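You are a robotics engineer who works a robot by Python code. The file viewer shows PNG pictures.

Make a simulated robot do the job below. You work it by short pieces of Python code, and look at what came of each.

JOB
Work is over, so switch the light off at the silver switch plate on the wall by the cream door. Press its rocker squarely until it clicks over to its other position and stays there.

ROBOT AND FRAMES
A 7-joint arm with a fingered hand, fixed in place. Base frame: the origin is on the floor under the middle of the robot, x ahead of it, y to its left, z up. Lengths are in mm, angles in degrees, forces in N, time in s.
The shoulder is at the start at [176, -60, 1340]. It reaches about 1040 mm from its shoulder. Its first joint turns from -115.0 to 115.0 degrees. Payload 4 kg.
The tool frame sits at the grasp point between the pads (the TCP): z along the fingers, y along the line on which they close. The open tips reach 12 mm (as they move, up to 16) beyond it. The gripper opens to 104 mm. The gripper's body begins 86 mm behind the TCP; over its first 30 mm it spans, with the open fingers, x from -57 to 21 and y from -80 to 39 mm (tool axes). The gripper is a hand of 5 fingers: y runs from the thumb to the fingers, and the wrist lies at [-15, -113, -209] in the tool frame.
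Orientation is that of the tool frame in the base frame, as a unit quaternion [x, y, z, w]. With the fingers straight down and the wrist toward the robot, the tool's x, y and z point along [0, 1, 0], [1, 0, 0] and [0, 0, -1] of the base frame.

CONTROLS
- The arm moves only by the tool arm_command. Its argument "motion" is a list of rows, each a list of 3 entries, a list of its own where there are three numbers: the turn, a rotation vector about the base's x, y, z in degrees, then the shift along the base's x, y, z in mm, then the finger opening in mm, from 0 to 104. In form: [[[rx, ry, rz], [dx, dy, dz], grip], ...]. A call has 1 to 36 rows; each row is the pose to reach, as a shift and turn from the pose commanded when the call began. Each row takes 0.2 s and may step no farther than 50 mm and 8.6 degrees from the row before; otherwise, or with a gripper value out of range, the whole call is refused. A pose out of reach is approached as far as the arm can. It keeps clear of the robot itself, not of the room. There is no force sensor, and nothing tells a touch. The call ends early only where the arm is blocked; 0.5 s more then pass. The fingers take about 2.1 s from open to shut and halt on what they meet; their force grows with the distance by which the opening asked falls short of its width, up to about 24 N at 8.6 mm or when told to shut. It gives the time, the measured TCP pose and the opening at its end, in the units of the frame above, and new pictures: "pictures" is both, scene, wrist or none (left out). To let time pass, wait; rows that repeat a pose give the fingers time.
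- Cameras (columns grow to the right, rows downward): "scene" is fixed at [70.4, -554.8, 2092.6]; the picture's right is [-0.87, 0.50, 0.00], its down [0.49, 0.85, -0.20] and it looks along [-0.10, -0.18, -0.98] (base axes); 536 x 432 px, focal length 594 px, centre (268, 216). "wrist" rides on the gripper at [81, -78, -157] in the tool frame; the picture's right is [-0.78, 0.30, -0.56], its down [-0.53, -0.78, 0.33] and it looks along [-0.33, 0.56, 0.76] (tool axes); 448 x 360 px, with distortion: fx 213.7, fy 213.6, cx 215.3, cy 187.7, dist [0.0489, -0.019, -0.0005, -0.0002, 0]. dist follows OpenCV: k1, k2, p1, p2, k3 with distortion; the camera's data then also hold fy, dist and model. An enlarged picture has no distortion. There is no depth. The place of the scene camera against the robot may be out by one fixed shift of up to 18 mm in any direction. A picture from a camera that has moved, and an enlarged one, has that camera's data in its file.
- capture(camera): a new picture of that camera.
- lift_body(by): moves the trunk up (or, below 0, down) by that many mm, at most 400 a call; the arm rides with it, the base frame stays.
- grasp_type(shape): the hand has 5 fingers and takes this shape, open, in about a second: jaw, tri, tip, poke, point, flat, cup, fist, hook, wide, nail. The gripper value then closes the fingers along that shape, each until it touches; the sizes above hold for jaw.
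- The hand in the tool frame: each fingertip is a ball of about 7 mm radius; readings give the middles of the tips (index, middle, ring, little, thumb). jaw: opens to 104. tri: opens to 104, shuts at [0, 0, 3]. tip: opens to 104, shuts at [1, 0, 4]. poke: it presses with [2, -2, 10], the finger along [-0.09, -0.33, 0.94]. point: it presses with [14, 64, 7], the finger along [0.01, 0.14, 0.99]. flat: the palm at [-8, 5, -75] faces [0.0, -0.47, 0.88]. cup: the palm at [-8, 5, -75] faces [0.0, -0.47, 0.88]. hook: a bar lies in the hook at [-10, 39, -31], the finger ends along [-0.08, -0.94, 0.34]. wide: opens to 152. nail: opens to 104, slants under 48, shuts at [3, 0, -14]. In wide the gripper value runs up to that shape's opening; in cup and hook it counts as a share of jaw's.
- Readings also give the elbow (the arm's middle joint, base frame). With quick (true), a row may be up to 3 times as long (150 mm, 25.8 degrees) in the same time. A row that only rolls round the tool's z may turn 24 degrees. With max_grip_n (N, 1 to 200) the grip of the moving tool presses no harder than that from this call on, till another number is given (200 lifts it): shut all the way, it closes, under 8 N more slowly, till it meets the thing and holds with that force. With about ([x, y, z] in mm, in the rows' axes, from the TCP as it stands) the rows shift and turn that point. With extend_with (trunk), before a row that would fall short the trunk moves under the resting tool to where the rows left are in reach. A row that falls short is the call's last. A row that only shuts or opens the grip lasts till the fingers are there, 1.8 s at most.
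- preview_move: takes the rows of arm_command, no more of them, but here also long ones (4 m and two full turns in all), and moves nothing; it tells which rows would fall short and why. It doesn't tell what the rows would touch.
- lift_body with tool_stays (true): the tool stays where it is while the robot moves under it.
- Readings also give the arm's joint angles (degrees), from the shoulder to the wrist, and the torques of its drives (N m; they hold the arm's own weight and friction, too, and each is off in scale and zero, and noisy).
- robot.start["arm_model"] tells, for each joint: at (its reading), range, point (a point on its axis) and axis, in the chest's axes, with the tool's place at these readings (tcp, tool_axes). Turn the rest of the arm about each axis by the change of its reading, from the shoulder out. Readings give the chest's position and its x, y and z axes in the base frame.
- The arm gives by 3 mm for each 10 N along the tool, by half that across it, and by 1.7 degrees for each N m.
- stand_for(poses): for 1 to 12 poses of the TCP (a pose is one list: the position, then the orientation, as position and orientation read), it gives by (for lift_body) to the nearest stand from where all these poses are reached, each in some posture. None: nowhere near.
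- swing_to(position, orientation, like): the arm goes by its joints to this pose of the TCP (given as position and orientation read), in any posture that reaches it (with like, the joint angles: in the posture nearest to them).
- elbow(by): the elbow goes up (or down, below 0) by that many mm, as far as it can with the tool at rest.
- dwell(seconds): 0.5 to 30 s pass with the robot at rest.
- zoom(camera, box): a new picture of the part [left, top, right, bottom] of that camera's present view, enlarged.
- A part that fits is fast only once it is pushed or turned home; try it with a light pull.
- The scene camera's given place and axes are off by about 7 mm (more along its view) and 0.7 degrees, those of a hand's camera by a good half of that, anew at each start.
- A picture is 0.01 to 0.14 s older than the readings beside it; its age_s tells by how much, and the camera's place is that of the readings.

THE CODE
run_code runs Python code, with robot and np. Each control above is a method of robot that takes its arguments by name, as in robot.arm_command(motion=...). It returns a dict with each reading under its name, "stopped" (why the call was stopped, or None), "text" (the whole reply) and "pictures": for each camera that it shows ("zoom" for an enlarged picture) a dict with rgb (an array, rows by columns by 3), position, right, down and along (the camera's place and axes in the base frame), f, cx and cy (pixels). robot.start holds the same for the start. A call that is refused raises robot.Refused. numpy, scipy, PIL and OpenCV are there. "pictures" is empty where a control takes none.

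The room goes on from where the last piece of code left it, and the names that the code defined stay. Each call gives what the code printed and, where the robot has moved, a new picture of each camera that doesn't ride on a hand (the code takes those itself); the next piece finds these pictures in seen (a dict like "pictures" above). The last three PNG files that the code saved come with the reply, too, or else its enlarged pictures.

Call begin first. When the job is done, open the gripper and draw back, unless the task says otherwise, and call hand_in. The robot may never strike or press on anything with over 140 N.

Request:
begin()

```text
The code runs in /workdir/runs/start0.
clock: 0.0
position: [299.6, -478.7, 1452.1]
orientation: [0.707, 0.707, 0.0, 0.0]
gripper_width: 103.6
shape: jaw
fingertips: [[6.2, 58.2, 2.7], [-10.7, 59.3, 3.5], [-27.8, 58.2, 0.6], [-43.1, 57.3, -19.1], [0.0, -58.8, 2.0]]
joint angles: [82.1, 3.8, -7.1, 107.3, 39.5, 72.9, -102.5]
joint torques: [0.49, -12.6, 0.24, -8.59, 0.88, 0.25, -0.04]
elbow: [180.4, -124.6, 1759.6]
trunk travel left (down, up): [-875.0, 35.0]
chest position: [176.1, -0.7, 1339.0]
chest axes: [[1.0, -0.0002, -0.0003], [0.0002, 1.0, 0.0008], [0.0003, -0.0008, 1.0]]
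at 0 s; pictures: scene
```

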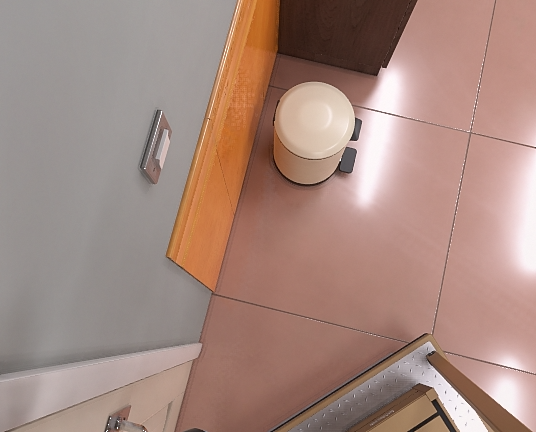

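```python
import json
from PIL import Image
print({k:(v if k!='pictures' else list(v)) for k,v in robot.start.items() if k!='text'})
s=robot.start['pictures']['scene']
print({k:v for k,v in s.items() if k!='rgb'})
w=robot.capture(camera='wrist')
print({k:v for k,v in w['pictures']['wrist'].items() if k!='rgb'})
Image.fromarray(w['pictures']['wrist']['rgb']).resize((896,720)).save('w.png')
z=robot.zoom(camera='scene',box=[110,95,210,195])
print({k:v for k,v in z['pictures']['zoom'].items() if k!='rgb'})
Image.fromarray(z['pictures']['zoom']['rgb']).save('z.png')
```

```text
{'stopped': None, 'clock': 0.0, 'position': [299.6, -478.7, 1452.1], 'orientation': [0.707, 0.707, 0.0, 0.0], 'gripper_width': 103.6, 'shape': 'jaw', 'fingertips': [[6.2, 58.2, 2.7], [-10.7, 59.3, 3.5], [-27.8, 58.2, 0.6], [-43.1, 57.3, -19.1], [0.0, -58.8, 2.0]], 'joint angles': [82.1, 3.8, -7.1, 107.3, 39.5, 72.9, -102.5], 'joint torques': [0.49, -12.6, 0.24, -8.59, 0.88, 0.25, -0.04], 'elbow': [180.4, -124.6, 1759.6], 'trunk travel left (down, up)': [-875.0, 35.0], 'chest position': [176.1, -0.7, 1339.0], 'chest axes': [[1.0, -0.0002, -0.0003], [0.0002, 1.0, 0.0008], [0.0003, -0.0008, 1.0]], 'pictures': ['scene', 'wrist'], 'arm_model': {'at': [82.09, 3.75, -7.05, 107.33, 39.5, 72.92, -102.5], 'range': [[-112.0, 112.0], [-18.0, 155.0], [-147.0, 147.0], [2.0, 147.0], [-164.0, 164.0], [-115.0, 115.0], [-172.0, 172.0]], 'point': [[-0.4, -59.1, -99.5], [-0.5, -59.0, 0.5], [0.6, -67.1, 127.4], [3.8, -126.1, 421.0], [5.7, -252.8, 415.3], [8.6, -491.4, 323.6], [50.7, -491.5, 267.7]], 'axis': [[0.0003, -0.0008, -1.0], [0.9905, 0.1376, 0.0002], [0.0087, -0.0641, 0.9979], [0.9999, 0.0152, -0.0077], [0.0114, -0.9335, -0.3585], [0.7795, -0.2163, 0.5879], [0.602, -0.0007, -0.7985]], 'slides': [False, False, False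, False, False, False, False], 'tcp': [122.1, -476.6, 114.4], 'tool_axes': [[0.0002, 1.0, -0.0007], [1.0, -0.0002, 0.0003], [0.0003, -0.0007, -1.0]]}}
{'position': array([  70.4, -554.8, 2092.6]), 'right': array([-0.8651,  0.5015,  0.    ]), 'down': array([ 0.4911,  0.8471, -0.2033]), 'along': array([-0.102 , -0.1759, -0.9791]), 'f': 593.5, 'cx': 268.0, 'cy': 216.0, 'age_s': 0.047}
{'position': array([ 220.9, -396.5, 1609.6]), 'right': array([ 0.297 , -0.7776,  0.5542]), 'down': array([-0.7765, -0.5345, -0.3337]), 'along': array([ 0.5556, -0.3313, -0.7625]), 'f': 213.7, 'cx': 215.3, 'cy': 187.7, 'fy': 213.6, 'dist': array([ 0.0489, -0.019 , -0.0005, -0.0002,  0.    ]), 'model': 'radial', 'age_s': 0.032}
{'position': array([  70.4, -554.8, 2092.6]), 'right': array([-0.8651,  0.5015,  0.    ]), 'down': array([ 0.4911,  0.8471, -0.2033]), 'along': array([-0.102 , -0.1759, -0.9791]), 'f': 2563.7, 'cx': 734.6, 'cy': 522.7, 'age_s': 0.047}
at 0 s; pictures: w.png, z.png
```

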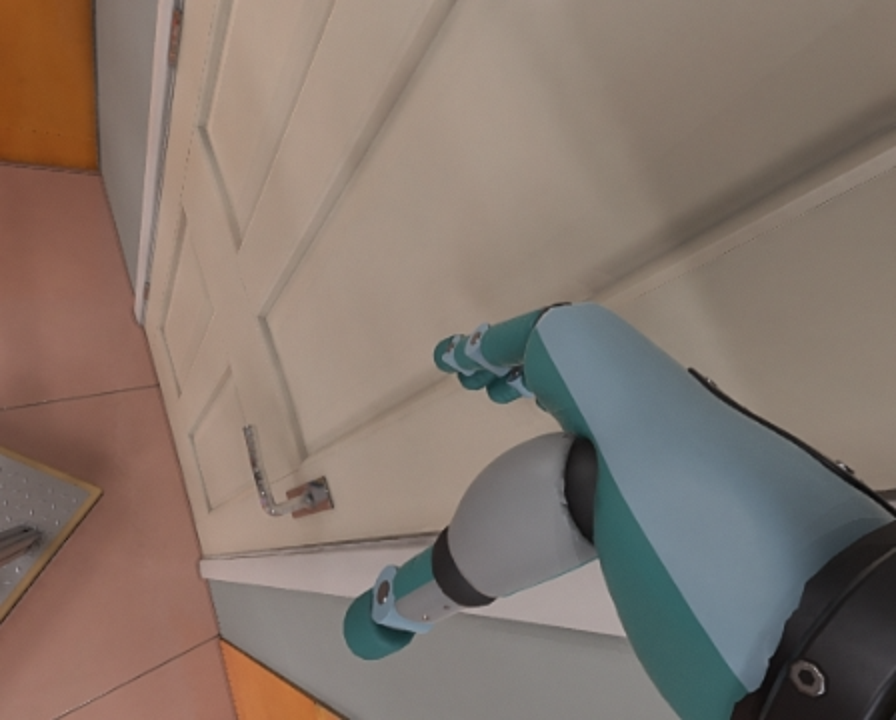

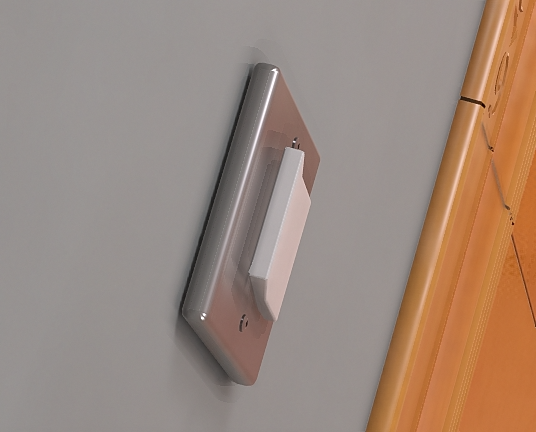

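```python
import cv2
def ray(p,u,v):
    if 'dist' in p and p.get('dist') is not None:
        K=np.array([[p['f'],0,p['cx']],[0,p.get('fy',p['f']),p['cy']],[0,0,1]])
        x,y=cv2.undistortPoints(np.array([[[u,v]]],float),K,np.array(p['dist']))[0,0]
    else:
        x,y=(u-p['cx'])/p['f'],(v-p['cy'])/p['f']
    d=np.array(p['along'])+x*np.array(p['right'])+y*np.array(p['down'])
    return np.array(p['position']),d/np.linalg.norm(d)
def hit(p,u,v,n,c):
    o,d=ray(p,u,v); n=np.array(n,float); return o+d*(c-o@n)/(d@n)
def proj(p,X):
    d=np.array(X)-p['position']; x,y,zz=d@p['right'],d@p['down'],d@p['along']
    x/=zz;y/=zz
    if p.get('dist') is not None:
        k=p['dist'];r2=x*x+y*y;f=1+k[0]*r2+k[1]*r2*r2;x*=f;y*=f
    return np.array([p['cx']+p['f']*x,p['cy']+p['f']*y])
for uv in [(213,293),(268,86),(201,342),(176,430),(433,334)]:
    print(uv,hit(s,*uv,[0,0,1],0))
W0=w['pictures']['wrist']
for uv in [(220,638),(203,578),(143,325),(100,175),(100,490)]:
    print(uv,hit(W0,uv[0]/2,uv[1]/2,[0,0,1],0))
Image.fromarray(s['rgb']).resize((1072,864),Image.LANCZOS).save('s.png')
```

```text
(213, 293) [ 157.56928978 -788.87823808    0.        ]
(268, 86) [ -398.85030403 -1364.12152262     0.        ]
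(201, 342) [ 274.94211746 -662.62718962    0.        ]
(176, 430) [ 486.33085991 -451.79607318    0.        ]
(433, 334) [-432.19833242 -283.98083693    0.        ]
(220, 638) [ 149.13897263 -760.30903986    0.        ]
(203, 578) [ 272.7716833  -628.35052146    0.        ]
(143, 325) [884.19604387 -35.95651015   0.        ]
(100, 175) [1296.04901428  383.65089004    0.        ]
(100, 490) [ 382.56319501 -249.34742263    0.        ]
at 0 s; pictures: s.png
```

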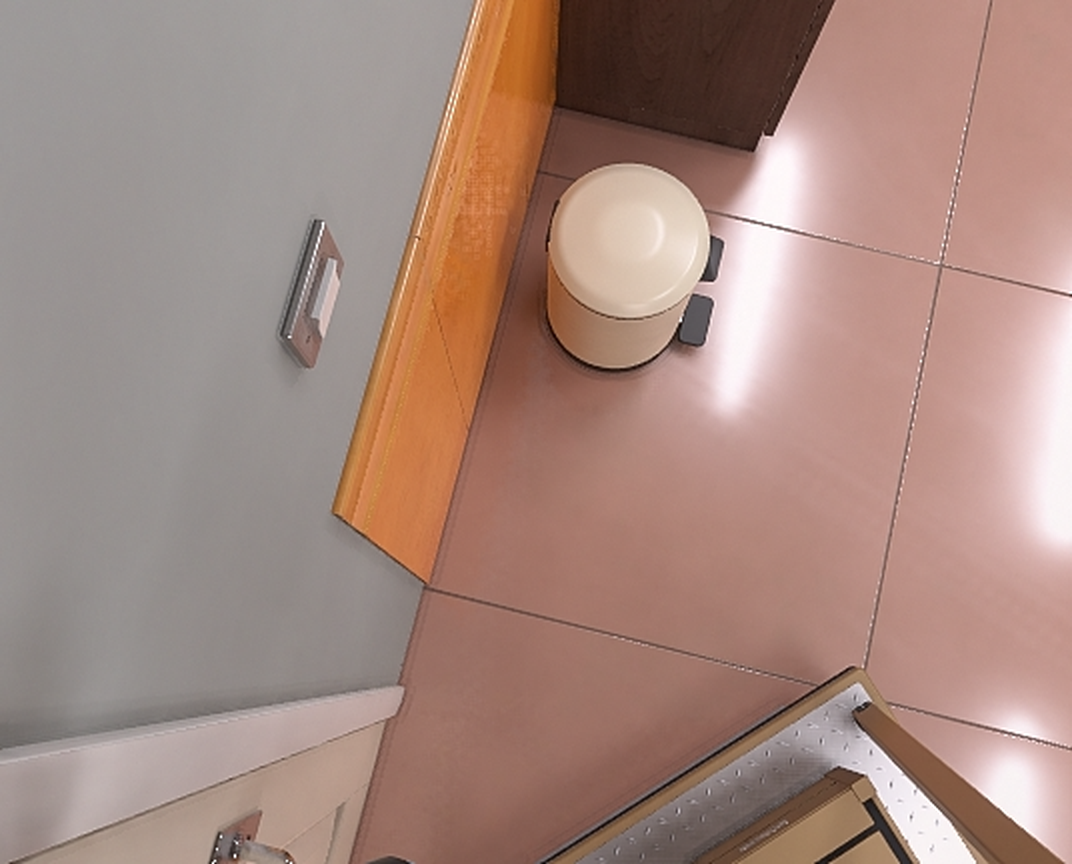

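```python
a=np.radians(45.7); t=np.array([np.cos(a),np.sin(a),0]); n=np.array([-np.sin(a),np.cos(a),0]); up=np.array([0,0,1.])
Z0=z['pictures']['zoom']
c=n@np.array([157.6,-788.9,0]);print(c)
for uv in [(256,64),(184,313),(240,384)]:
    X=hit(Z0,*uv,n,c);print(uv,X,X@t)
for uv in [(277,66),(205,320),(252,384),(321,158)]:
    X=hit(Z0,*uv,n,c+10);print(uv,X,X@t)
for uv in [(303,152),(268,280),(276,320),(311,200)]:
    X=hit(Z0,*uv,n,c+16);print(uv,X,X@t)
print('tcp',n@np.array([299.6,-478.7,1452])-c, t@np.array([299.6,-478.7,1452]))
print('sh',n@np.array([176,-60,1452])-c, t@np.array([176,-60,1452]))
z=robot.zoom(camera='scene',box=[130,125,190,185])
```

```text
-663.7729935082293
(256, 64) [  46.99284747 -902.24336034 1314.7449619 ] -612.9084940536761
(184, 313) [ 105.8904783  -841.88871562 1309.60696877] -528.5781077301011
(240, 384) [ 105.05456316 -842.74530969 1217.31930203] -529.7749817881881
(277, 66) [  41.89677277 -893.14737332 1326.30332556] -609.957738701363
(205, 320) [ 100.79323769 -832.79392336 1319.91554696] -525.6290217480605
(252, 384) [ 100.56942017 -833.02327769 1240.59202136] -525.9494865530568
(321, 158) [  41.39550899 -893.66103741 1239.24910825] -610.675454641325
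(303, 152) [  47.21208041 -879.10969795 1288.03823711] -596.1987843330185
(268, 280) [  77.95192015 -847.6094138  1283.50201481] -552.1850859128797
(276, 320) [  82.46333552 -842.98639471 1258.13534738] -545.7255832935845
(311, 200) [  52.16105871 -874.03829146 1259.52511765] -589.1127734737256
tcp 115.02005335476747 -133.35689210884897
sh 495.90615525051146 79.97952621363291
at 0 s; pictures: 004_zoom.png
```

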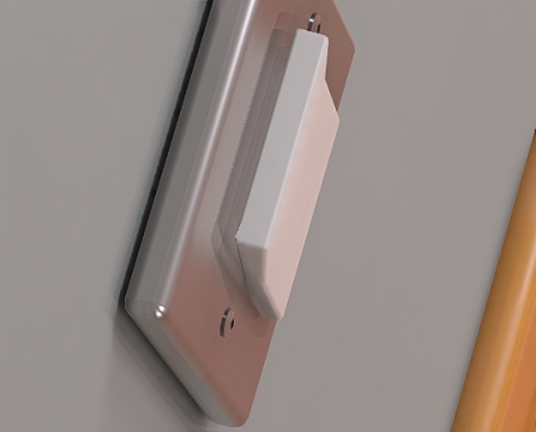

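```python
from scipy.spatial.transform import Rotation as Rot
cur={'p':np.array(robot.start['position']),'R':Rot.from_quat(robot.start['orientation'])}
def rows_to(p,R,grip,step=40,rstep=7,p0=None,R0=None,N=None):
    p0=cur['p'] if p0 is None else p0; R0=cur['R'] if R0 is None else R0
    dp=np.array(p)-p0; rv=(R*R0.inv()).as_rotvec(degrees=True)
    if N is None: N=max(1,int(np.ceil(max(np.linalg.norm(dp)/step,np.linalg.norm(rv)/rstep))))
    return [[list(map(float,rv*i/N)),list(map(float,dp*i/N)),grip] for i in range(1,N+1)]
def wc(X): X=np.array(X); return np.round([X@t,X@n-c,X[2]],1)
def fw(tt,nn,zz): return t*tt+n*(nn+c)+up*zz
def show(r):
    print({k:r[k] for k in ['stopped','clock','position','orientation','gripper_width','joint angles','joint torques','elbow'] if k in r}); print('wall coords tcp',wc(r['position']),'elbow',wc(r['elbow']))
R0=Rot.from_matrix(np.c_[up,-t,-n])
fd=np.array([-0.09,-0.33,0.94]);fd/=np.linalg.norm(fd)
Rp=Rot.align_vectors([-n],[R0.apply(fd)])[0]*R0
print(Rp.as_matrix(),Rp.as_quat())
for R in (R0,Rp):
    print('cam',wc(fw(-568,0,1285)+R.apply([81,-78,-157])),'wrist',wc(fw(-568,0,1285)+R.apply([-15,-113,-209])))
    print(robot.stand_for(poses=[list(fw(-568,d,1285))+list(R.as_quat()) for d in (10,150)])['text'])
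p1=cur['p']+n*120
rows=rows_to(p1,cur['R'],104)
rv=(Rp*cur['R'].inv()).as_rotvec(degrees=True);print(rv)
rows2=rows_to(fw(-520,170,1300),Rp,104,p0=p1)
rows+= [[r[0],list(np.array(r[1])+n*120),r[2]] for r in rows2]
print(len(rows))
print(robot.preview_move(motion=rows)['text'])
```

```text
[[-0.05370566 -0.89533602  0.4421415 ]
 [ 0.07379029 -0.44512835 -0.89242128]
 [ 0.99582664 -0.01530232  0.08997301]] [ 0.57040549 -0.36007093  0.63023944  0.38442782]
cam [-490.  157. 1366.] wrist [-455.  209. 1270.]
by: 0.0
cam [-441.3  129.1 1352.7] wrist [-392.6  157.8 1253. ]
by: 0.0
[  28.63177707 -118.18695698 -108.38053011]
27
would fall short: row 27 (row 27: joint 1, 5 at its end (1 is at the shoulder); short by 10.0 mm and 4.0 degrees; another posture of the arm reaches the last pose; with extend_with the robot looks for a place from which the rows are in reach)
fingertips at the last pose, as now bent (base frame): [[-62.0, -744.0, 1307.0], [-61.0, -747.0, 1290.0], [-62.0, -744.0, 1273.0], [-68.0, -728.0, 1256.0], [43.0, -692.0, 1303.0]]
at 0 s; pictures: scene
```

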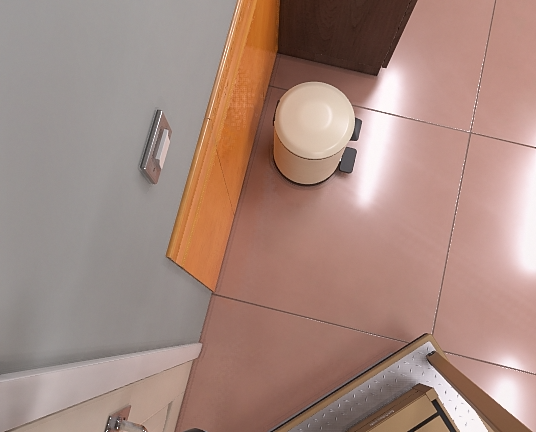

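```python
from scipy.optimize import least_squares
am=robot.start['arm_model']
chest=np.array(robot.start['chest position']); CA=np.array(robot.start['chest axes']).T
q0=np.array(am['at']);rng=np.array(am['range']);PT=np.array(am['point']);AX=np.array(am['axis'])
AX/=np.linalg.norm(AX,axis=1)[:,None]
def fk(q,ch=None):
    ch=chest if ch is None else ch
    R=np.eye(3);T=np.zeros(3);pts=[]
    for i in range(7):
        pts.append(R@PT[i]+T)
        Ri=Rot.from_rotvec(AX[i]*np.radians(q[i]-q0[i])).as_matrix()
        T=T+R@(PT[i]-Ri@PT[i]);R=R@Ri
    p=R@np.array(am['tcp'])+T
    return ch+CA@p,Rot.from_matrix(CA@R@np.array(am['tool_axes']).T),np.array([ch+CA@x for x in pts])
print(fk(q0)[0],fk(q0)[1].as_quat())
def ik(p,R,qi,wgt=0.02,qref=None):
    qref=qi if qref is None else qref
    def f(q):
        a,b,_=fk(q);return np.r_[a-p,(b*R.inv()).as_rotvec(degrees=True)*5,wgt*(q-qref)]
    r=least_squares(f,np.clip(qi,rng[:,0]+1,rng[:,1]-1),bounds=(rng[:,0],rng[:,1]))
    return r.x,np.linalg.norm(r.fun[:6])
rs=np.random.RandomState(0)
for name,R in (('R0',R0),('Rp',Rp)):
  for d in (170,10):
    print(name,d)
    for k in range(9):
        qi=q0 if k==0 else rs.uniform(rng[:,0],rng[:,1])
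        q,e=ik(fw(-568,d,1285),R,qi)
        if e<3: print(np.round(q),round(e,1),'elbow',wc(fk(q)[2][3]))
```

```text
[ 298.139   -477.41594 1452.98209] [ 7.07248193e-01  7.06965340e-01  3.52810746e-05 -3.53871326e-05]
R0 170
[112.  50. -13. 105. 140.  76. -66.] 0.0 elbow [-245.4  372.9 1585. ]
[  73.  107.  -95.  105. -164.   95.    9.] 0.0 elbow [-151.   159.4 1219.1]
[ 74.  88. -79. 105.  -0. -98. 169.] 0.0 elbow [-164.7  147.9 1343.5]
[  73.  106.  -94.  105.   15.  -95. -172.] 0.0 elbow [-151.7  157.  1227.6]
[112.  50. -13. 105. -40. -76. 114.] 0.0 elbow [-245.4  372.9 1584.9]
[  73.  107.  -95.  105. -164.   95.    9.] 0.0 elbow [-151.   159.4 1219.1]
R0 10
[110.  53.   4.  94. 149.  59. -77.] 0.0 elbow [-249.6  344.2 1562.1]
[  63.  106.  -97.   94.   13.  -74. -172.] 0.0 elbow [ -91.3  122.1 1230.2]
[  63.  106.  -97.   94.   13.  -74. -172.] 0.0 elbow [ -91.3  122.1 1230.2]
[ 71.  71. -58.  94. -10. -75. 147.] 0.0 elbow [-132.8  145.9 1454.5]
Rp 170
[104.  49. -13. 113. -12. -77. 107.] 0.0 elbow [-222.2  332.2 1590.6]
[  61.  104.  -88.  113. -164.   74.    7.] 0.1 elbow [ -79.9  115.1 1237.4]
[  61.  106.  -90.  113.   17.  -73. -171.] 0.0 elbow [ -78.6  118.7 1223.1]
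Rp 10
[  53.   99.  -86.   99. -164.   52.   -2.] 1.8 elbow [ -22.9   88.8 1271.4]
[  53.   98.  -86.   99. -164.   52.   -3.] 1.8 elbow [ -23.3   88.  1276.7]
[  53.   96.  -84.   99. -164.   53.   -6.] 1.9 elbow [ -24.7   86.6 1289.6]
[ 90.  53. -13.  99.   4. -65. 102.] 0.0 elbow [-187.5  249.3 1560.2]
at 0 s; pictures: none, as the robot has not moved
```

```python
for roll in (-60,-45,-30,-15,0,15,30,45):
    R=Rot.from_rotvec(n*np.radians(roll))*Rp
    print('roll',roll,'wrist',wc(fw(-568,0,1285)+R.apply([-15,-113,-209])),'cam',wc(fw(-568,0,1285)+R.apply([81,-78,-157])))
    for qi in (np.array([90,50,0,100,100,70,-80.]),np.array([90,50,0,100,0,-70,100.])):
      for d in (150,10):
        q,e=ik(fw(-568,d,1285),R,qi)
        print('   ',d,np.round(q),round(e,1),'elbow',wc(fk(q)[2][3]))
```

```text
roll -60 wrist [-452.6  157.8 1420.9] cam [-563.3  129.1 1428.6]
    150 [ 98.  37. -23. 101.  94.  32.  28.] 0.0 elbow [-158.6  342.5 1656.9]
    10 [ 84.  45. -28.  88.  89.  28.  47.] 0.0 elbow [-141.9  260.8 1616.2]
    150 [112.  34.  -1. 107. -57. -20. 172.] 38.2 elbow [-172.8  393.4 1666.4]
    10 [112.  42.  16.  92. -55.  -1. 172.] 22.7 elbow [-204.6  367.7 1629. ]
roll -45 wrist [-421.4  157.8 1386.4] cam [-526.3  129.1 1422.5]
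    150 [111.  35.  -3. 108. 134.  26. -26.] 0.0 elbow [-175.9  389.8 1662.7]
    10 [100.  41.  -2.  95. 150.  15. -33.] 0.0 elbow [-176.1  320.8 1630.9]
    150 [112.  35.  -2. 108. -45. -26. 153.] 0.0 elbow [-177.   392.7 1662.8]
    10 [111.  42.  15.  95.  -2. -13. 111.] 0.0 elbow [-205.5  365.  1626.8]
roll -30 wrist [-400.1  157.8 1345. ] cam [-492.2  129.1 1407. ]
    150 [105.  38. -10. 112. 156.  42. -50.] 0.0 elbow [-179.3  359.1 1648.1]
    10 [ 80.  47. -28.  99. 164.  34. -38.] 0.0 elbow [-132.   237.7 1603. ]
    150 [112.  38.  -1. 112. -22. -40. 123.] 0.0 elbow [-190.1  386.5 1649.8]
    10 [102.  44.   3.  99.  -2. -31. 110.] 0.0 elbow [-190.1  322.6 1619.1]
roll -15 wrist [-390.3  157.8 1299.5] cam [-463.2  129.1 1383.2]
    150 [ 99.  44. -18. 113. 164.  60. -59.] 3.8 elbow [-187.9  318.8 1618.9]
    10 [ 52.  92. -90. 100. 164.  53.  23.] 26.1 elbow [ -19.8   82.5 1327.9]
    150 [107.  43.  -7. 113. -14. -58. 113.] 0.0 elbow [-203.3  356.  1624.8]
    10 [ 97.  47.  -3. 100.   1. -49. 103.] 0.0 elbow [-192.8  294.2 1596.5]
roll 0 wrist [-392.6  157.8 1253. ] cam [-441.3  129.1 1352.7]
    150 [112.  48.  -3. 111. 164.  74. -79.] 13.1 elbow [-237.6  368.2 1592.6]
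    10 [112.  54.  11.  96. 164.  63. -88.] 46.4 elbow [-257.5  349.9 1554. ]
    150 [105.  49. -10. 112. -10. -75. 105.] 0.0 elbow [-222.6  331.9 1590. ]
    10 [ 96.  53.  -5.  99.   2. -65.  97.] 0.0 elbow [-204.5  272.8 1564. ]
roll 15 wrist [-406.9  157.8 1208.7] cam [-428.1  129.1 1317.6]
    150 [112.  54.  -3. 107. 164.  88. -88.] 13.7 elbow [-261.1  359.  1554.2]
    10 [ 112.   61.   13.   92.  164.   78. -100.] 32.8 elbow [-276.8  340.6 1512.2]
    150 [103.  55. -12. 108.  -8. -90.  98.] 0.0 elbow [-242.2  313.1 1549. ]
    10 [ 95.  59.  -8.  95.   2. -79.  91.] 0.0 elbow [-218.7  255.9 1524.6]
roll 30 wrist [-432.1  157.8 1169.6] cam [-424.4  129.1 1280.3]
    150 [112.  60.  -3. 101. 164. 101. -96.] 6.2 elbow [-280.5  351.2 1513.6]
    10 [ 112.   66.   15.   88.  164.   89. -112.] 3.7 elbow [-289.2  333.9 1476.1]
    150 [ 103.   62.  -15.  101.   -6. -103.   93.] 0.0 elbow [-259.2  299.7 1505.6]
    10 [ 94.  65. -11.  88.   2. -91.  86.] 0.0 elbow [-232.7  244.5 1481.4]
roll 45 wrist [-466.6  157.8 1138.4] cam [-430.5  129.1 1243.3]
    150 [ 112.   66.   -5.   93.  163.  111. -103.] 0.0 elbow [-295.3  346.  1473.1]
    10 [ 112.   72.   14.   79.  157.   97. -118.] 0.0 elbow [-299.5  329.3 1436.5]
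    150 [ 103.   68.  -18.   92.   -5. -113.   87.] 0.0 elbow [-273.   292.3 1462.5]
    10 [  95.   72.  -14.   79.    0. -100.   80.] 0.0 elbow [-245.8  239.9 1436.5]
at 0 s; pictures: none, as the robot has not moved
```

```python
def go(p,R=None,grip=None,step=40,rstep=7,pics='none',N=None,**kw):
    R=cur['R'] if R is None else R
    grip=cur.get('g',104) if grip is None else grip
    rows=rows_to(p,R,grip,step,rstep,N=N)
    r=robot.arm_command(motion=rows,pictures=pics,**kw) if pics!='none' else robot.arm_command(motion=rows,**kw)
    if r['stopped']: cur['p']=np.array(r['position']);cur['R']=Rot.from_quat(r['orientation'])
    else: cur['p']=np.array(p,float);cur['R']=R
    cur['g']=grip
    show(r);return r
r=go(cur['p']+n*130+np.array([0,-60,0])+n*42,step=30)
r=robot.grasp_type(shape='poke');print(r['text'])
qa=np.array(r['joint angles'])
Rr=Rot.from_rotvec(n*np.radians(-20))*Rp
qb,e=ik(fw(-520,190,1320),Rr,np.array([100,42,-10,110,-10,-50,110.]));print(qb,e)
box=np.array([[x,y,zz] for x in(-60,30) for y in (-70,70) for zz in (-130,12)]+[[110,-100,-170],[-15,-113,-209]])
for u in np.linspace(0,1,11):
    p,R,pts=fk(qa+(qb-qa)*u); B=p+R.apply(box)
    print(round(u,1),wc(p),np.round(p),'minwall',round((B@n-c).min()),'elbow',wc(pts[3]))
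w=robot.capture(camera='wrist');Image.fromarray(w['pictures']['wrist']['rgb']).resize((896,720)).save('w.png')
```

```text
{'stopped': None, 'clock': 2.1, 'position': [178.1, -417.4, 1455.2], 'orientation': [0.707, 0.707, 0.0, 0.0], 'gripper_width': 103.6, 'joint angles': [89.4, -2.3, -16.7, 113.7, 35.1, 81.9, -115.2], 'joint torques': [0.23, -9.71, 0.22, -7.93, 0.74, 0.51, 0.0], 'elbow': [166.6, -77.9, 1765.3]}
wall coords tcp [-174.3  244.8 1455.2] elbow [  60.6  490.1 1765.3]
clock: 3.7
position: [178.0, -417.2, 1455.2]
orientation: [0.707, 0.707, 0.0, 0.0]
gripper_width: 0.0
shape: poke
fingertips: [[1.8, 7.0, 4.4], [-9.0, -3.8, -45.4], [-23.8, -7.4, -50.4], [-37.9, -9.0, -56.1], [10.4, 0.5, -38.2]]
joint angles: [89.4, -2.3, -16.7, 113.7, 35.1, 82.0, -115.2]
joint torques: [0.52, -9.37, 0.42, -8.66, 0.78, 0.36, -0.04]
elbow: [165.2, -81.1, 1766.9]
trunk travel left (down, up): [-875.0, 35.0]
chest position: [176.0, -0.5, 1339.0]
chest axes: [[1.0, 0.0, -0.0003], [0.0, 1.0, 0.0006], [0.0003, -0.0006, 1.0]]
[106.85876346  32.50604988  -9.71746962 123.85871397 -19.61457995
 -55.51300648 118.15579094] 0.0026544272019966447
0.0 [-173.8  245.5 1455. ] [ 178. -417. 1455.] minwall 153 elbow [  56.7  489.5 1764.6]
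0.1 [-220.6  252.5 1410.8] [ 140. -445. 1411.] minwall 142 elbow [  37.9  472.2 1762.5]
0.2 [-267.4  258.5 1372.2] [ 103. -474. 1372.] minwall 150 elbow [  18.2  456.1 1758.9]
0.3 [-315.6  261.7 1339. ] [  67. -507. 1339.] minwall 155 elbow [  -2.3  441.4 1753.6]
0.4 [-365.2  261.  1312.4] [  33. -543. 1312.] minwall 178 elbow [ -23.4  428.1 1746.9]
0.5 [-413.8  255.7 1294.2] [   3. -581. 1294.] minwall 185 elbow [ -45.1  416.4 1738.6]
0.6 [-457.8  245.6 1285.4] [ -20. -620. 1285.] minwall 183 elbow [ -67.   406.2 1728.8]
0.7 [-492.8  231.2 1285.8] [ -35. -655. 1286.] minwall 185 elbow [ -89.1  397.7 1717.6]
0.8 [-515.2  214.8 1293.6] [ -39. -682. 1294.] minwall 162 elbow [-111.3  390.9 1705. ]
0.9 [-523.9  199.8 1306. ] [ -34. -699. 1306.] minwall 152 elbow [-133.3  385.7 1691. ]
1.0 [-520.  190. 1320.] [ -24. -703. 1320.] minwall 150 elbow [-154.9  382.1 1675.8]
at 4 s; pictures: scene, w.png
```

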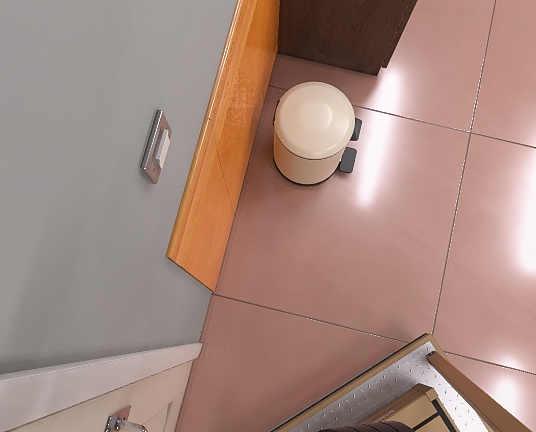

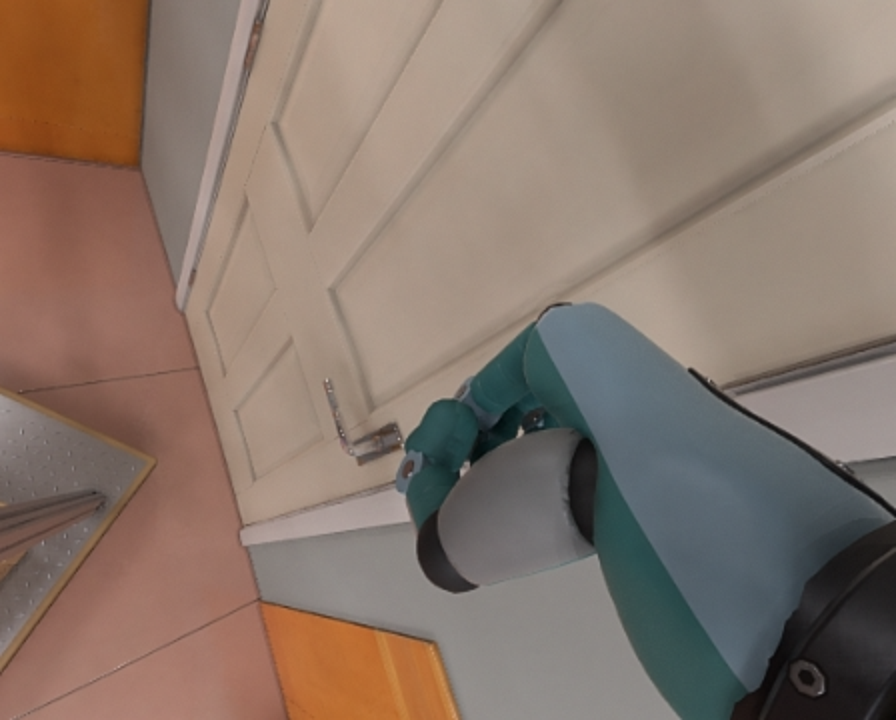

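```python
cur['g']=0
pv=fw(-520,190,1320)
r=robot.swing_to(position=list(map(float,pv)),orientation=list(map(float,Rr.as_quat())),like=list(map(float,qb)));print(r['text'])
cur['p']=pv;cur['R']=Rr
def wpic(name='w.png'):
    w=robot.capture(camera='wrist')['pictures']['wrist'];Image.fromarray(w['rgb']).resize((896,720),Image.LANCZOS).save(name);return w
W1=wpic()
```

```text
clock: 9.8
position: [-23.5, -704.3, 1319.2]
orientation: [0.534, -0.482, 0.643, 0.264]
gripper_width: 0.0
shape: poke
fingertips: [[1.9, -0.3, 3.3], [-9.0, -4.0, -47.3], [-24.6, -7.1, -54.9], [-36.9, -8.9, -62.3], [6.3, -2.0, -41.5]]
joint angles: [105.9, 32.2, -11.0, 124.1, -19.7, -55.4, 118.8]
joint torques: [0.11, -21.36, -0.95, -5.47, 0.26, -1.17, -0.11]
elbow: [99.3, -304.6, 1676.1]
trunk travel left (down, up): [-875.0, 35.0]
chest position: [176.0, -1.1, 1338.6]
chest axes: [[1.0, 0.0, -0.0001], [0.0, 1.0, 0.001], [0.0001, -0.001, 1.0]]
at 10 s; pictures: scene, w.png
```

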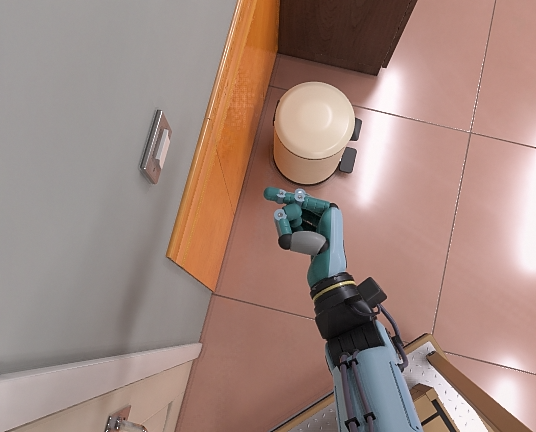

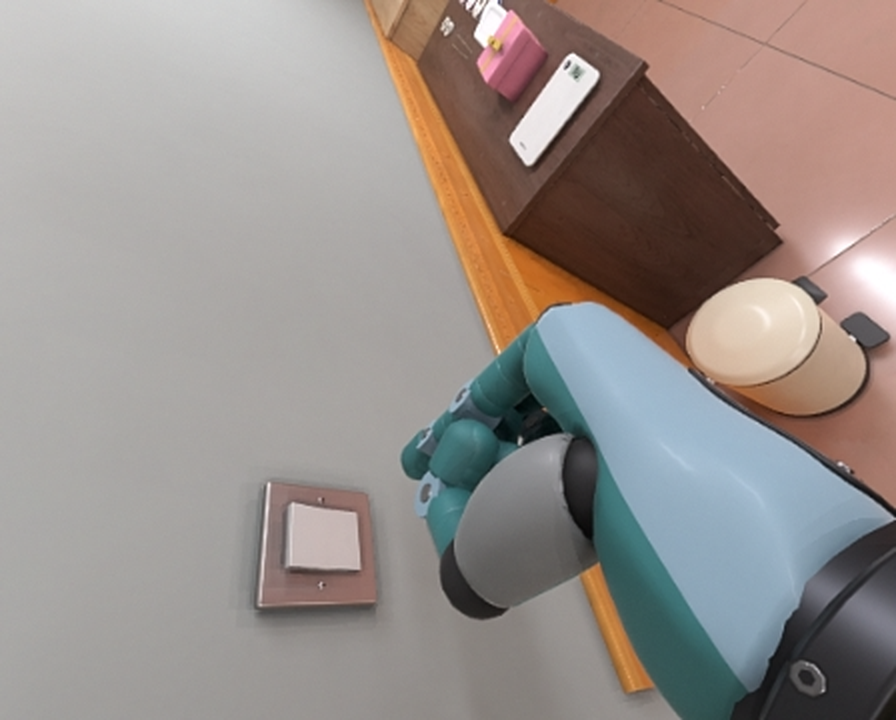

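```python
def zoomat(cam,P,X,half,name):
    u,v=proj(P,X); b=[int(u-half*1.24),int(v-half),int(u+half*1.24),int(v+half)]
    zz=robot.zoom(camera=cam,box=b)['pictures']['zoom'];Image.fromarray(zz['rgb']).resize((zz['rgb'].shape[1]*2,zz['rgb'].shape[0]*2),Image.LANCZOS).save(name);return zz
Cs=fw(-568,10,1278)
print(proj(W1,Cs))
Z1=zoomat('wrist',W1,hit(W1,159,272,n,c+10),42,'z1.png')
r=go(fw(-600,90,1240),step=25)
W2=wpic()
Z2=zoomat('wrist',W2,Cs,62,'z2.png')
```

```text
[168.55035087 264.03048112]
{'stopped': None, 'clock': 11.6, 'position': [-8.2, -829.8, 1239.6], 'orientation': [0.534, -0.481, 0.644, 0.264], 'gripper_width': 0.0, 'joint angles': [96.9, 50.7, -15.1, 102.6, -11.7, -51.2, 122.3], 'joint torques': [-0.02, -27.04, -2.1, -6.26, 0.39, -1.13, -0.13], 'elbow': [122.5, -407.7, 1580.5]}
wall coords tcp [-599.6   90.1 1239.6] elbow [-206.2  291.4 1580.5]
at 12 s; pictures: scene, z1.png, w.png, z2.png
```

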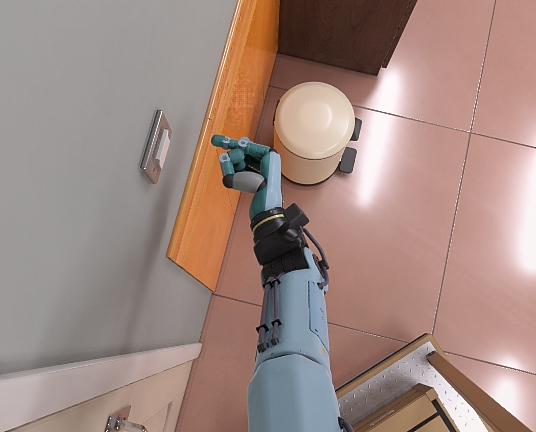

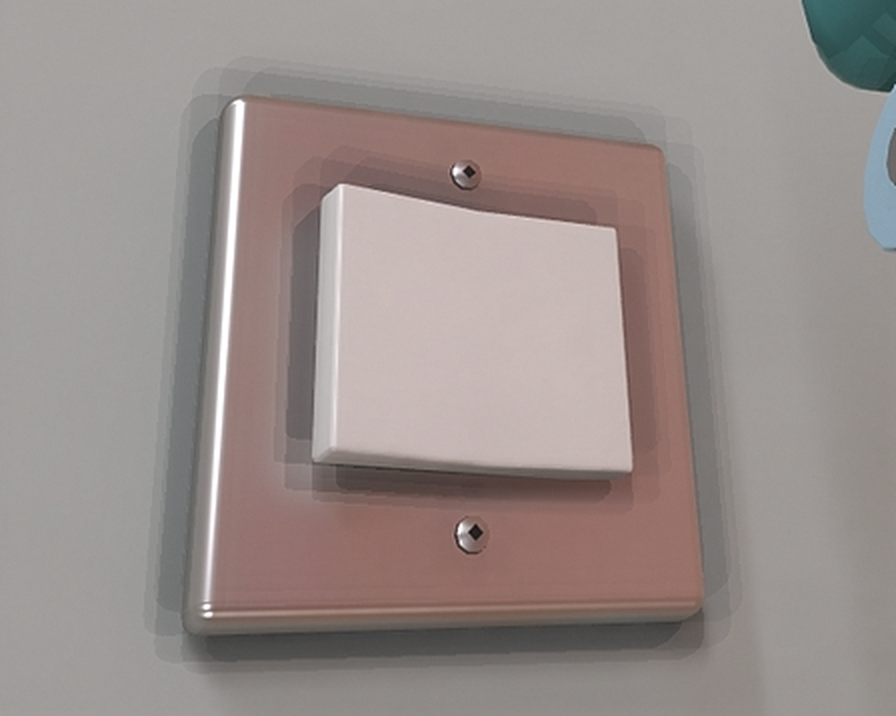

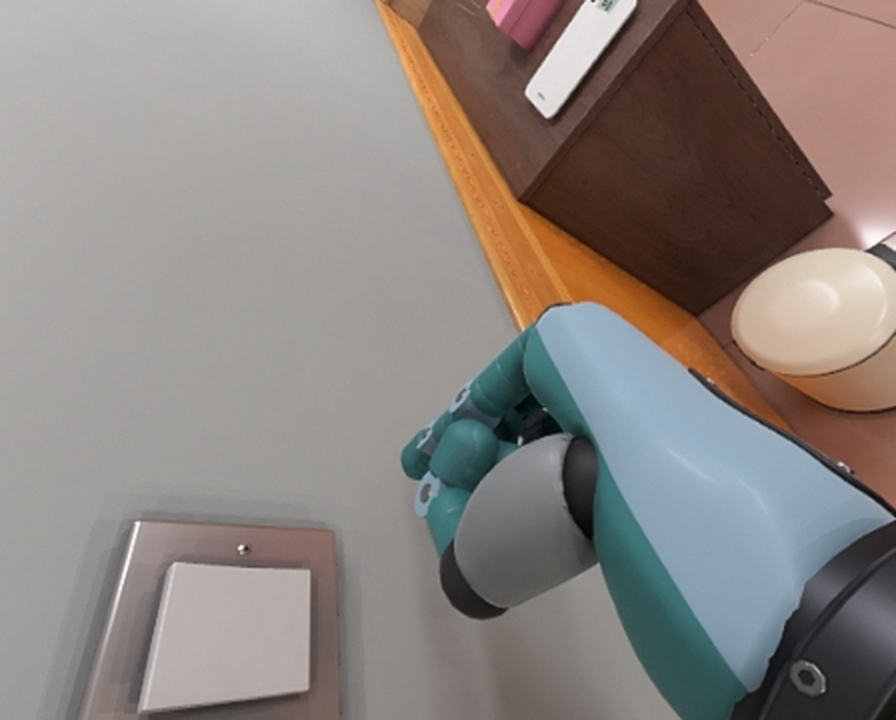

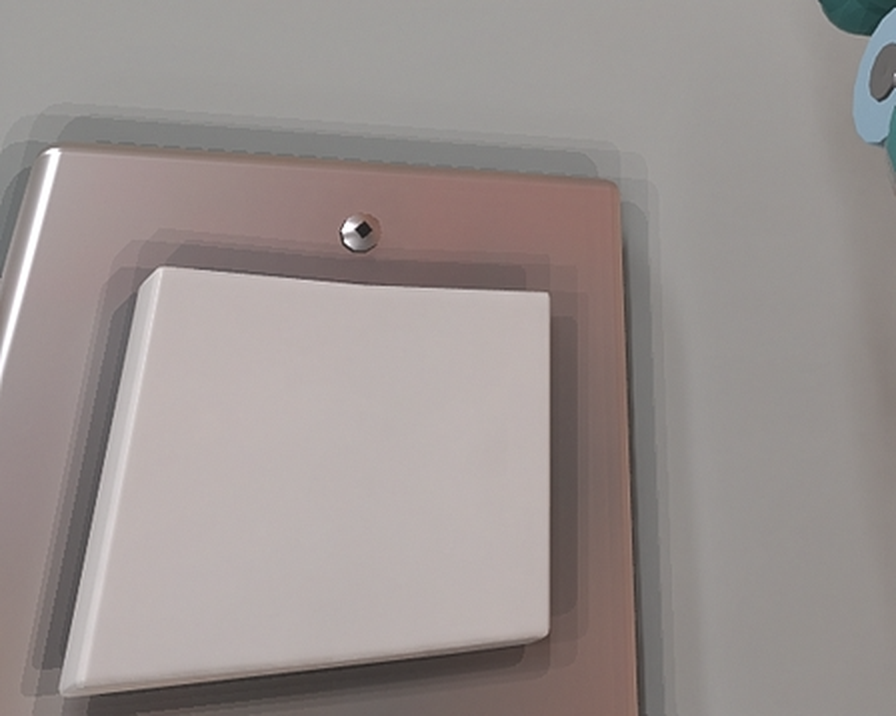

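```python
def tri(obs):
    A=np.zeros((3,3));b=np.zeros(3);rr=[]
    for P,u,v in obs:
        o,d=ray(P,u,v);M=np.eye(3)-np.outer(d,d);A+=M;b+=M@o;rr.append((M,o))
    X=np.linalg.solve(A,b);return X,[round(np.linalg.norm(M@(X-o)),1) for M,o in rr]
pts={'screwfar':((466,174),(360,232)),'TF':((343,185),(162,268)),'BF':((615,229),(549,293)),'TN':((333,450),(82,685)),'BN':((632,469),(548,634)),'plBF':((664,148),(619,182))}
for k,(a1,a2) in pts.items():
    X,e=tri([(Z1,a1[0]/2,a1[1]/2),(Z2,a2[0]/2,a2[1]/2)]);print(k,wc(X),e)
r=go(fw(-490,80,1250),step=25)
W3=wpic()
Z3=zoomat('wrist',W3,tri([(Z1,466/2,330/2),(Z2,340/2,470/2)])[0],45,'z3.png')
```

```text
screwfar [-582.4   24.5 1296.8] [np.float64(0.2), np.float64(0.2)]
TF [-572.7   34.9 1323.4] [np.float64(0.1), np.float64(0.1)]
BF [-573.2   27.1 1268.8] [np.float64(0.3), np.float64(0.3)]
TN [-529.7   34.  1323.6] [np.float64(0.3), np.float64(0.3)]
BN [-529.4   29.4 1270.3] [np.float64(0.4), np.float64(0.4)]
plBF [-593.5   22.6 1254.2] [np.float64(0.3), np.float64(0.3)]
{'stopped': None, 'clock': 13.1, 'position': [75.2, -758.9, 1248.5], 'orientation': [0.534, -0.482, 0.643, 0.264], 'gripper_width': 0.0, 'joint angles': [88.5, 43.6, -15.4, 119.7, -2.5, -59.2, 116.4], 'joint torques': [0.83, -23.39, -1.6, -5.0, 0.19, -1.35, -0.05], 'elbow': [169.7, -381.6, 1623.1]}
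wall coords tcp [-490.6   79.9 1248.5] elbow [-154.6  275.8 1623.1]
at 13 s; pictures: scene, w.png, z3.png
```

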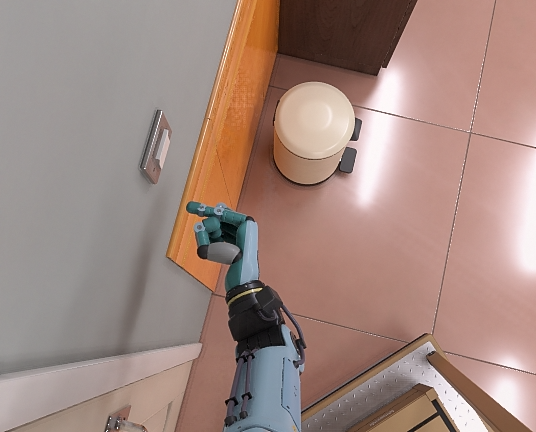

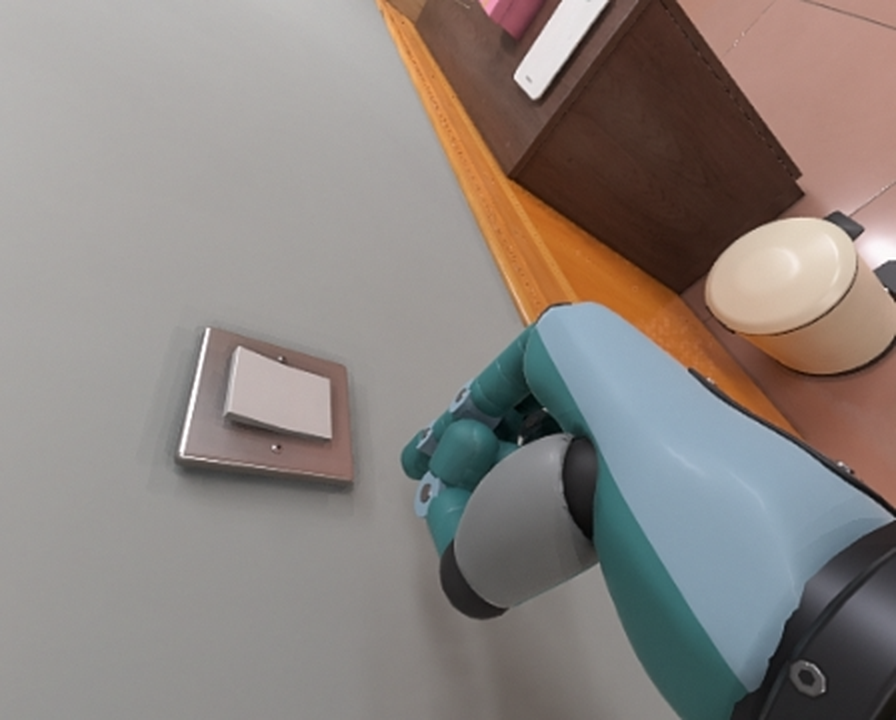

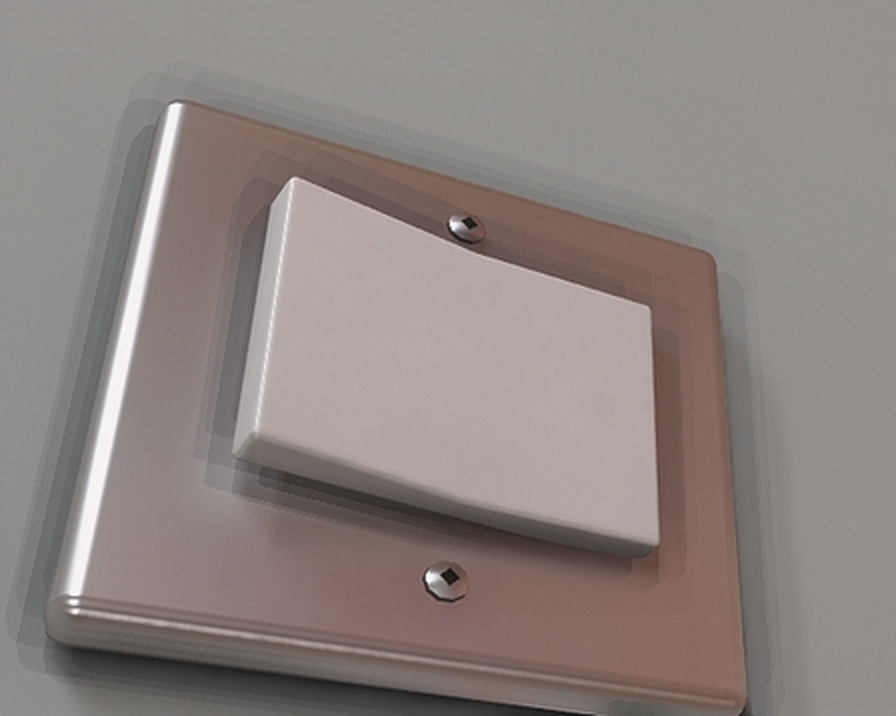

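```python
pts={'screwfar':((466,174),(360,232),(466,227)),'screwnear':((471,534),None,(446,581)),'TF':((343,185),(162,268),(296,179)),'BF':((615,229),(549,293),(651,307)),'TN':((333,450),(82,685),(256,434)),'BN':((632,469),(548,634),(658,542)),'MF':((478,210),(360,285),(480,254)),'plBF':((664,148),(619,182),(714,254)),'plTF':((240,100),(54,150),(178,104)),'plTN':((206,607),None,(73,602))}
P3={}
for k,aa in pts.items():
    X,e=tri([(Z,a_[0]/2,a_[1]/2) for Z,a_ in zip((Z1,Z2,Z3),aa) if a_]);P3[k]=X;print(k,wc(X),e)
Rm=Rot.from_quat(r['orientation']);tip=np.array(r['position'])+Rm.apply(r['fingertips'][0]);print(r['fingertips'],wc(tip))
print(proj(W3,tip))
Zt=zoomat('wrist',W3,tip,30,'zt.png');print(proj(Zt,tip)*2, 7*Zt['f']*2/((tip-Zt['position'])@Zt['along']))
S=robot.capture(camera='scene')['pictures']['scene']
Zs=zoomat('scene',S,tip,36,'zs.png');print(proj(Zs,tip)*2)
print(proj(Z0,P3['TF']),proj(Z0,P3['TN']))
```

```text
screwfar [-582.9   23.6 1296.1] [np.float64(0.5), np.float64(0.4), np.float64(0.8)]
screwnear [-522.5   20.3 1295.1] [np.float64(0.6), np.float64(0.6)]
TF [-573.3   33.4 1322.6] [np.float64(0.4), np.float64(0.6), np.float64(0.8)]
BF [-573.4   26.8 1268.2] [np.float64(0.7), np.float64(0.3), np.float64(0.8)]
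TN [-529.9   33.3 1323. ] [np.float64(0.6), np.float64(0.4), np.float64(0.8)]
BN [-529.8   27.3 1268.9] [np.float64(0.8), np.float64(0.4), np.float64(0.7)]
MF [-573.7   28.1 1296. ] [np.float64(0.6), np.float64(1.0), np.float64(1.4)]
plBF [-593.6   22.4 1253.8] [np.float64(0.5), np.float64(0.2), np.float64(0.5)]
plTF [-593.1   22.2 1337. ] [np.float64(0.4), np.float64(0.5), np.float64(0.7)]
plTN [-513.    18.4 1336.2] [np.float64(0.4), np.float64(0.4)]
[[1.9, -0.3, 3.3], [-9.0, -4.0, -47.3], [-24.6, -7.1, -54.9], [-36.9, -8.9, -62.3], [6.3, -2.0, -41.5]] [-492.1   76.9 1250.3]
[209.24645472 228.07271455]
[450.82237908 360.23958903] 93.25814855902081
[539.31214161 432.10672674]
[317.97665697 193.69527279] [278.90219549 321.9074381 ]
at 13 s; pictures: zt.png, zs.png
```

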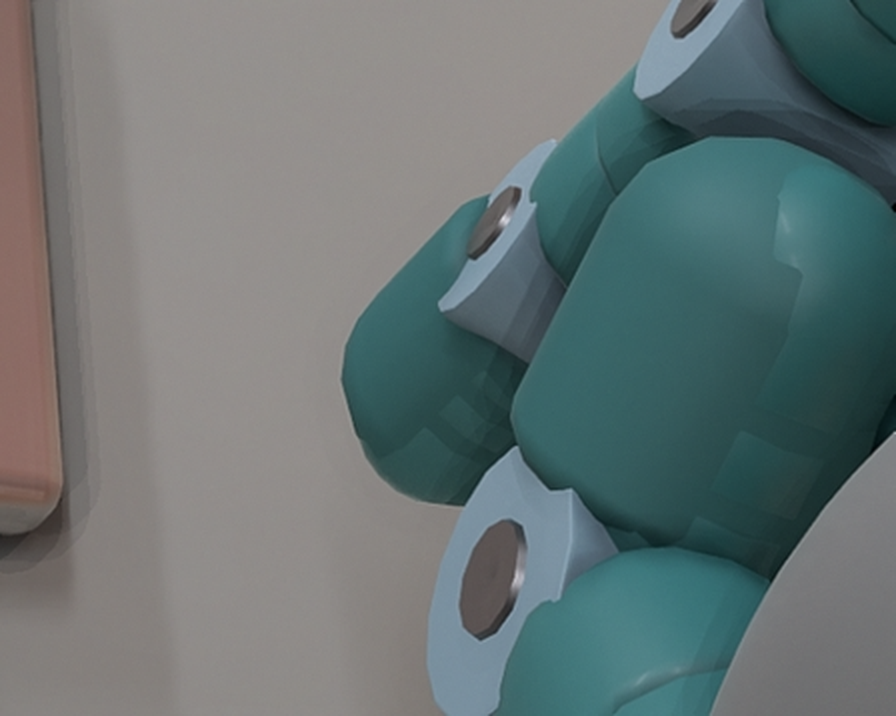

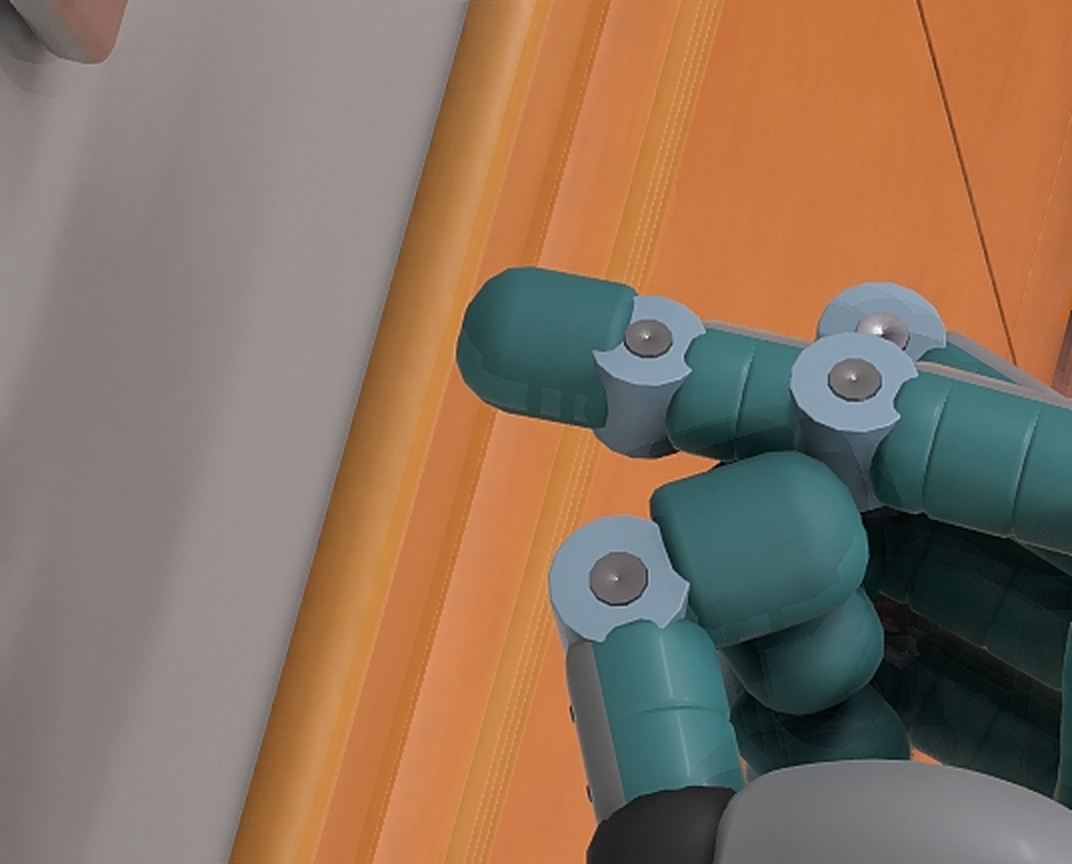

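```python
tipT=np.array([1.9,-0.3,3.3])
def tipgo(tt,nn,zz,**kw):
    r=go(fw(tt,nn,zz)-Rr.apply(tipT),Rr,**kw)
    tp=np.array(r['position'])+Rot.from_quat(r['orientation']).apply(r['fingertips'][0]);print('tip',wc(tp),'cmd',(tt,nn,zz),r['fingertips'][0]);return r
def look(tag=''):
    W=robot.capture(camera='wrist')['pictures']['wrist'];Zw=zoomat('wrist',W,fw(-551.6,30,1300),55,'zw%s.png'%tag)
    Zs=zoomat('scene',S,fw(-560,25,1300),36,'zs%s.png'%tag);return Zw,Zs
r=tipgo(-552,78,1314,step=25)
r=tipgo(-552,54,1314,step=8)
Zw,Zs=look()
```

```text
{'stopped': None, 'clock': 14.4, 'position': [31.4, -801.4, 1310.6], 'orientation': [0.534, -0.481, 0.643, 0.263], 'gripper_width': 0.0, 'joint angles': [92.6, 39.6, -15.8, 111.1, -9.5, -47.7, 120.0], 'joint torques': [0.34, -24.75, -1.98, -6.66, 0.33, -1.21, -0.13], 'elbow': [149.0, -357.7, 1642.3]}
wall coords tcp [-551.6   81.6 1310.6] elbow [-151.9  307.3 1642.3]
tip [-553.1   78.6 1312.4] cmd (-552, 78, 1314) [1.9, -0.3, 3.3]
{'stopped': None, 'clock': 15.5, 'position': [49.7, -818.5, 1311.8], 'orientation': [0.534, -0.482, 0.643, 0.264], 'gripper_width': 0.0, 'joint angles': [90.6, 40.6, -15.5, 108.7, -6.6, -45.9, 118.7], 'joint torques': [0.06, -24.39, -1.91, -6.98, 0.34, -1.21, -0.15], 'elbow': [163.5, -366.7, 1635.1]}
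wall coords tcp [-551.1   56.6 1311.8] elbow [-148.3  290.6 1635.1]
tip [-552.6   53.5 1313.6] cmd (-552, 54, 1314) [1.9, -0.3, 3.3]
at 15 s; pictures: scene, zw.png, zs.png
```

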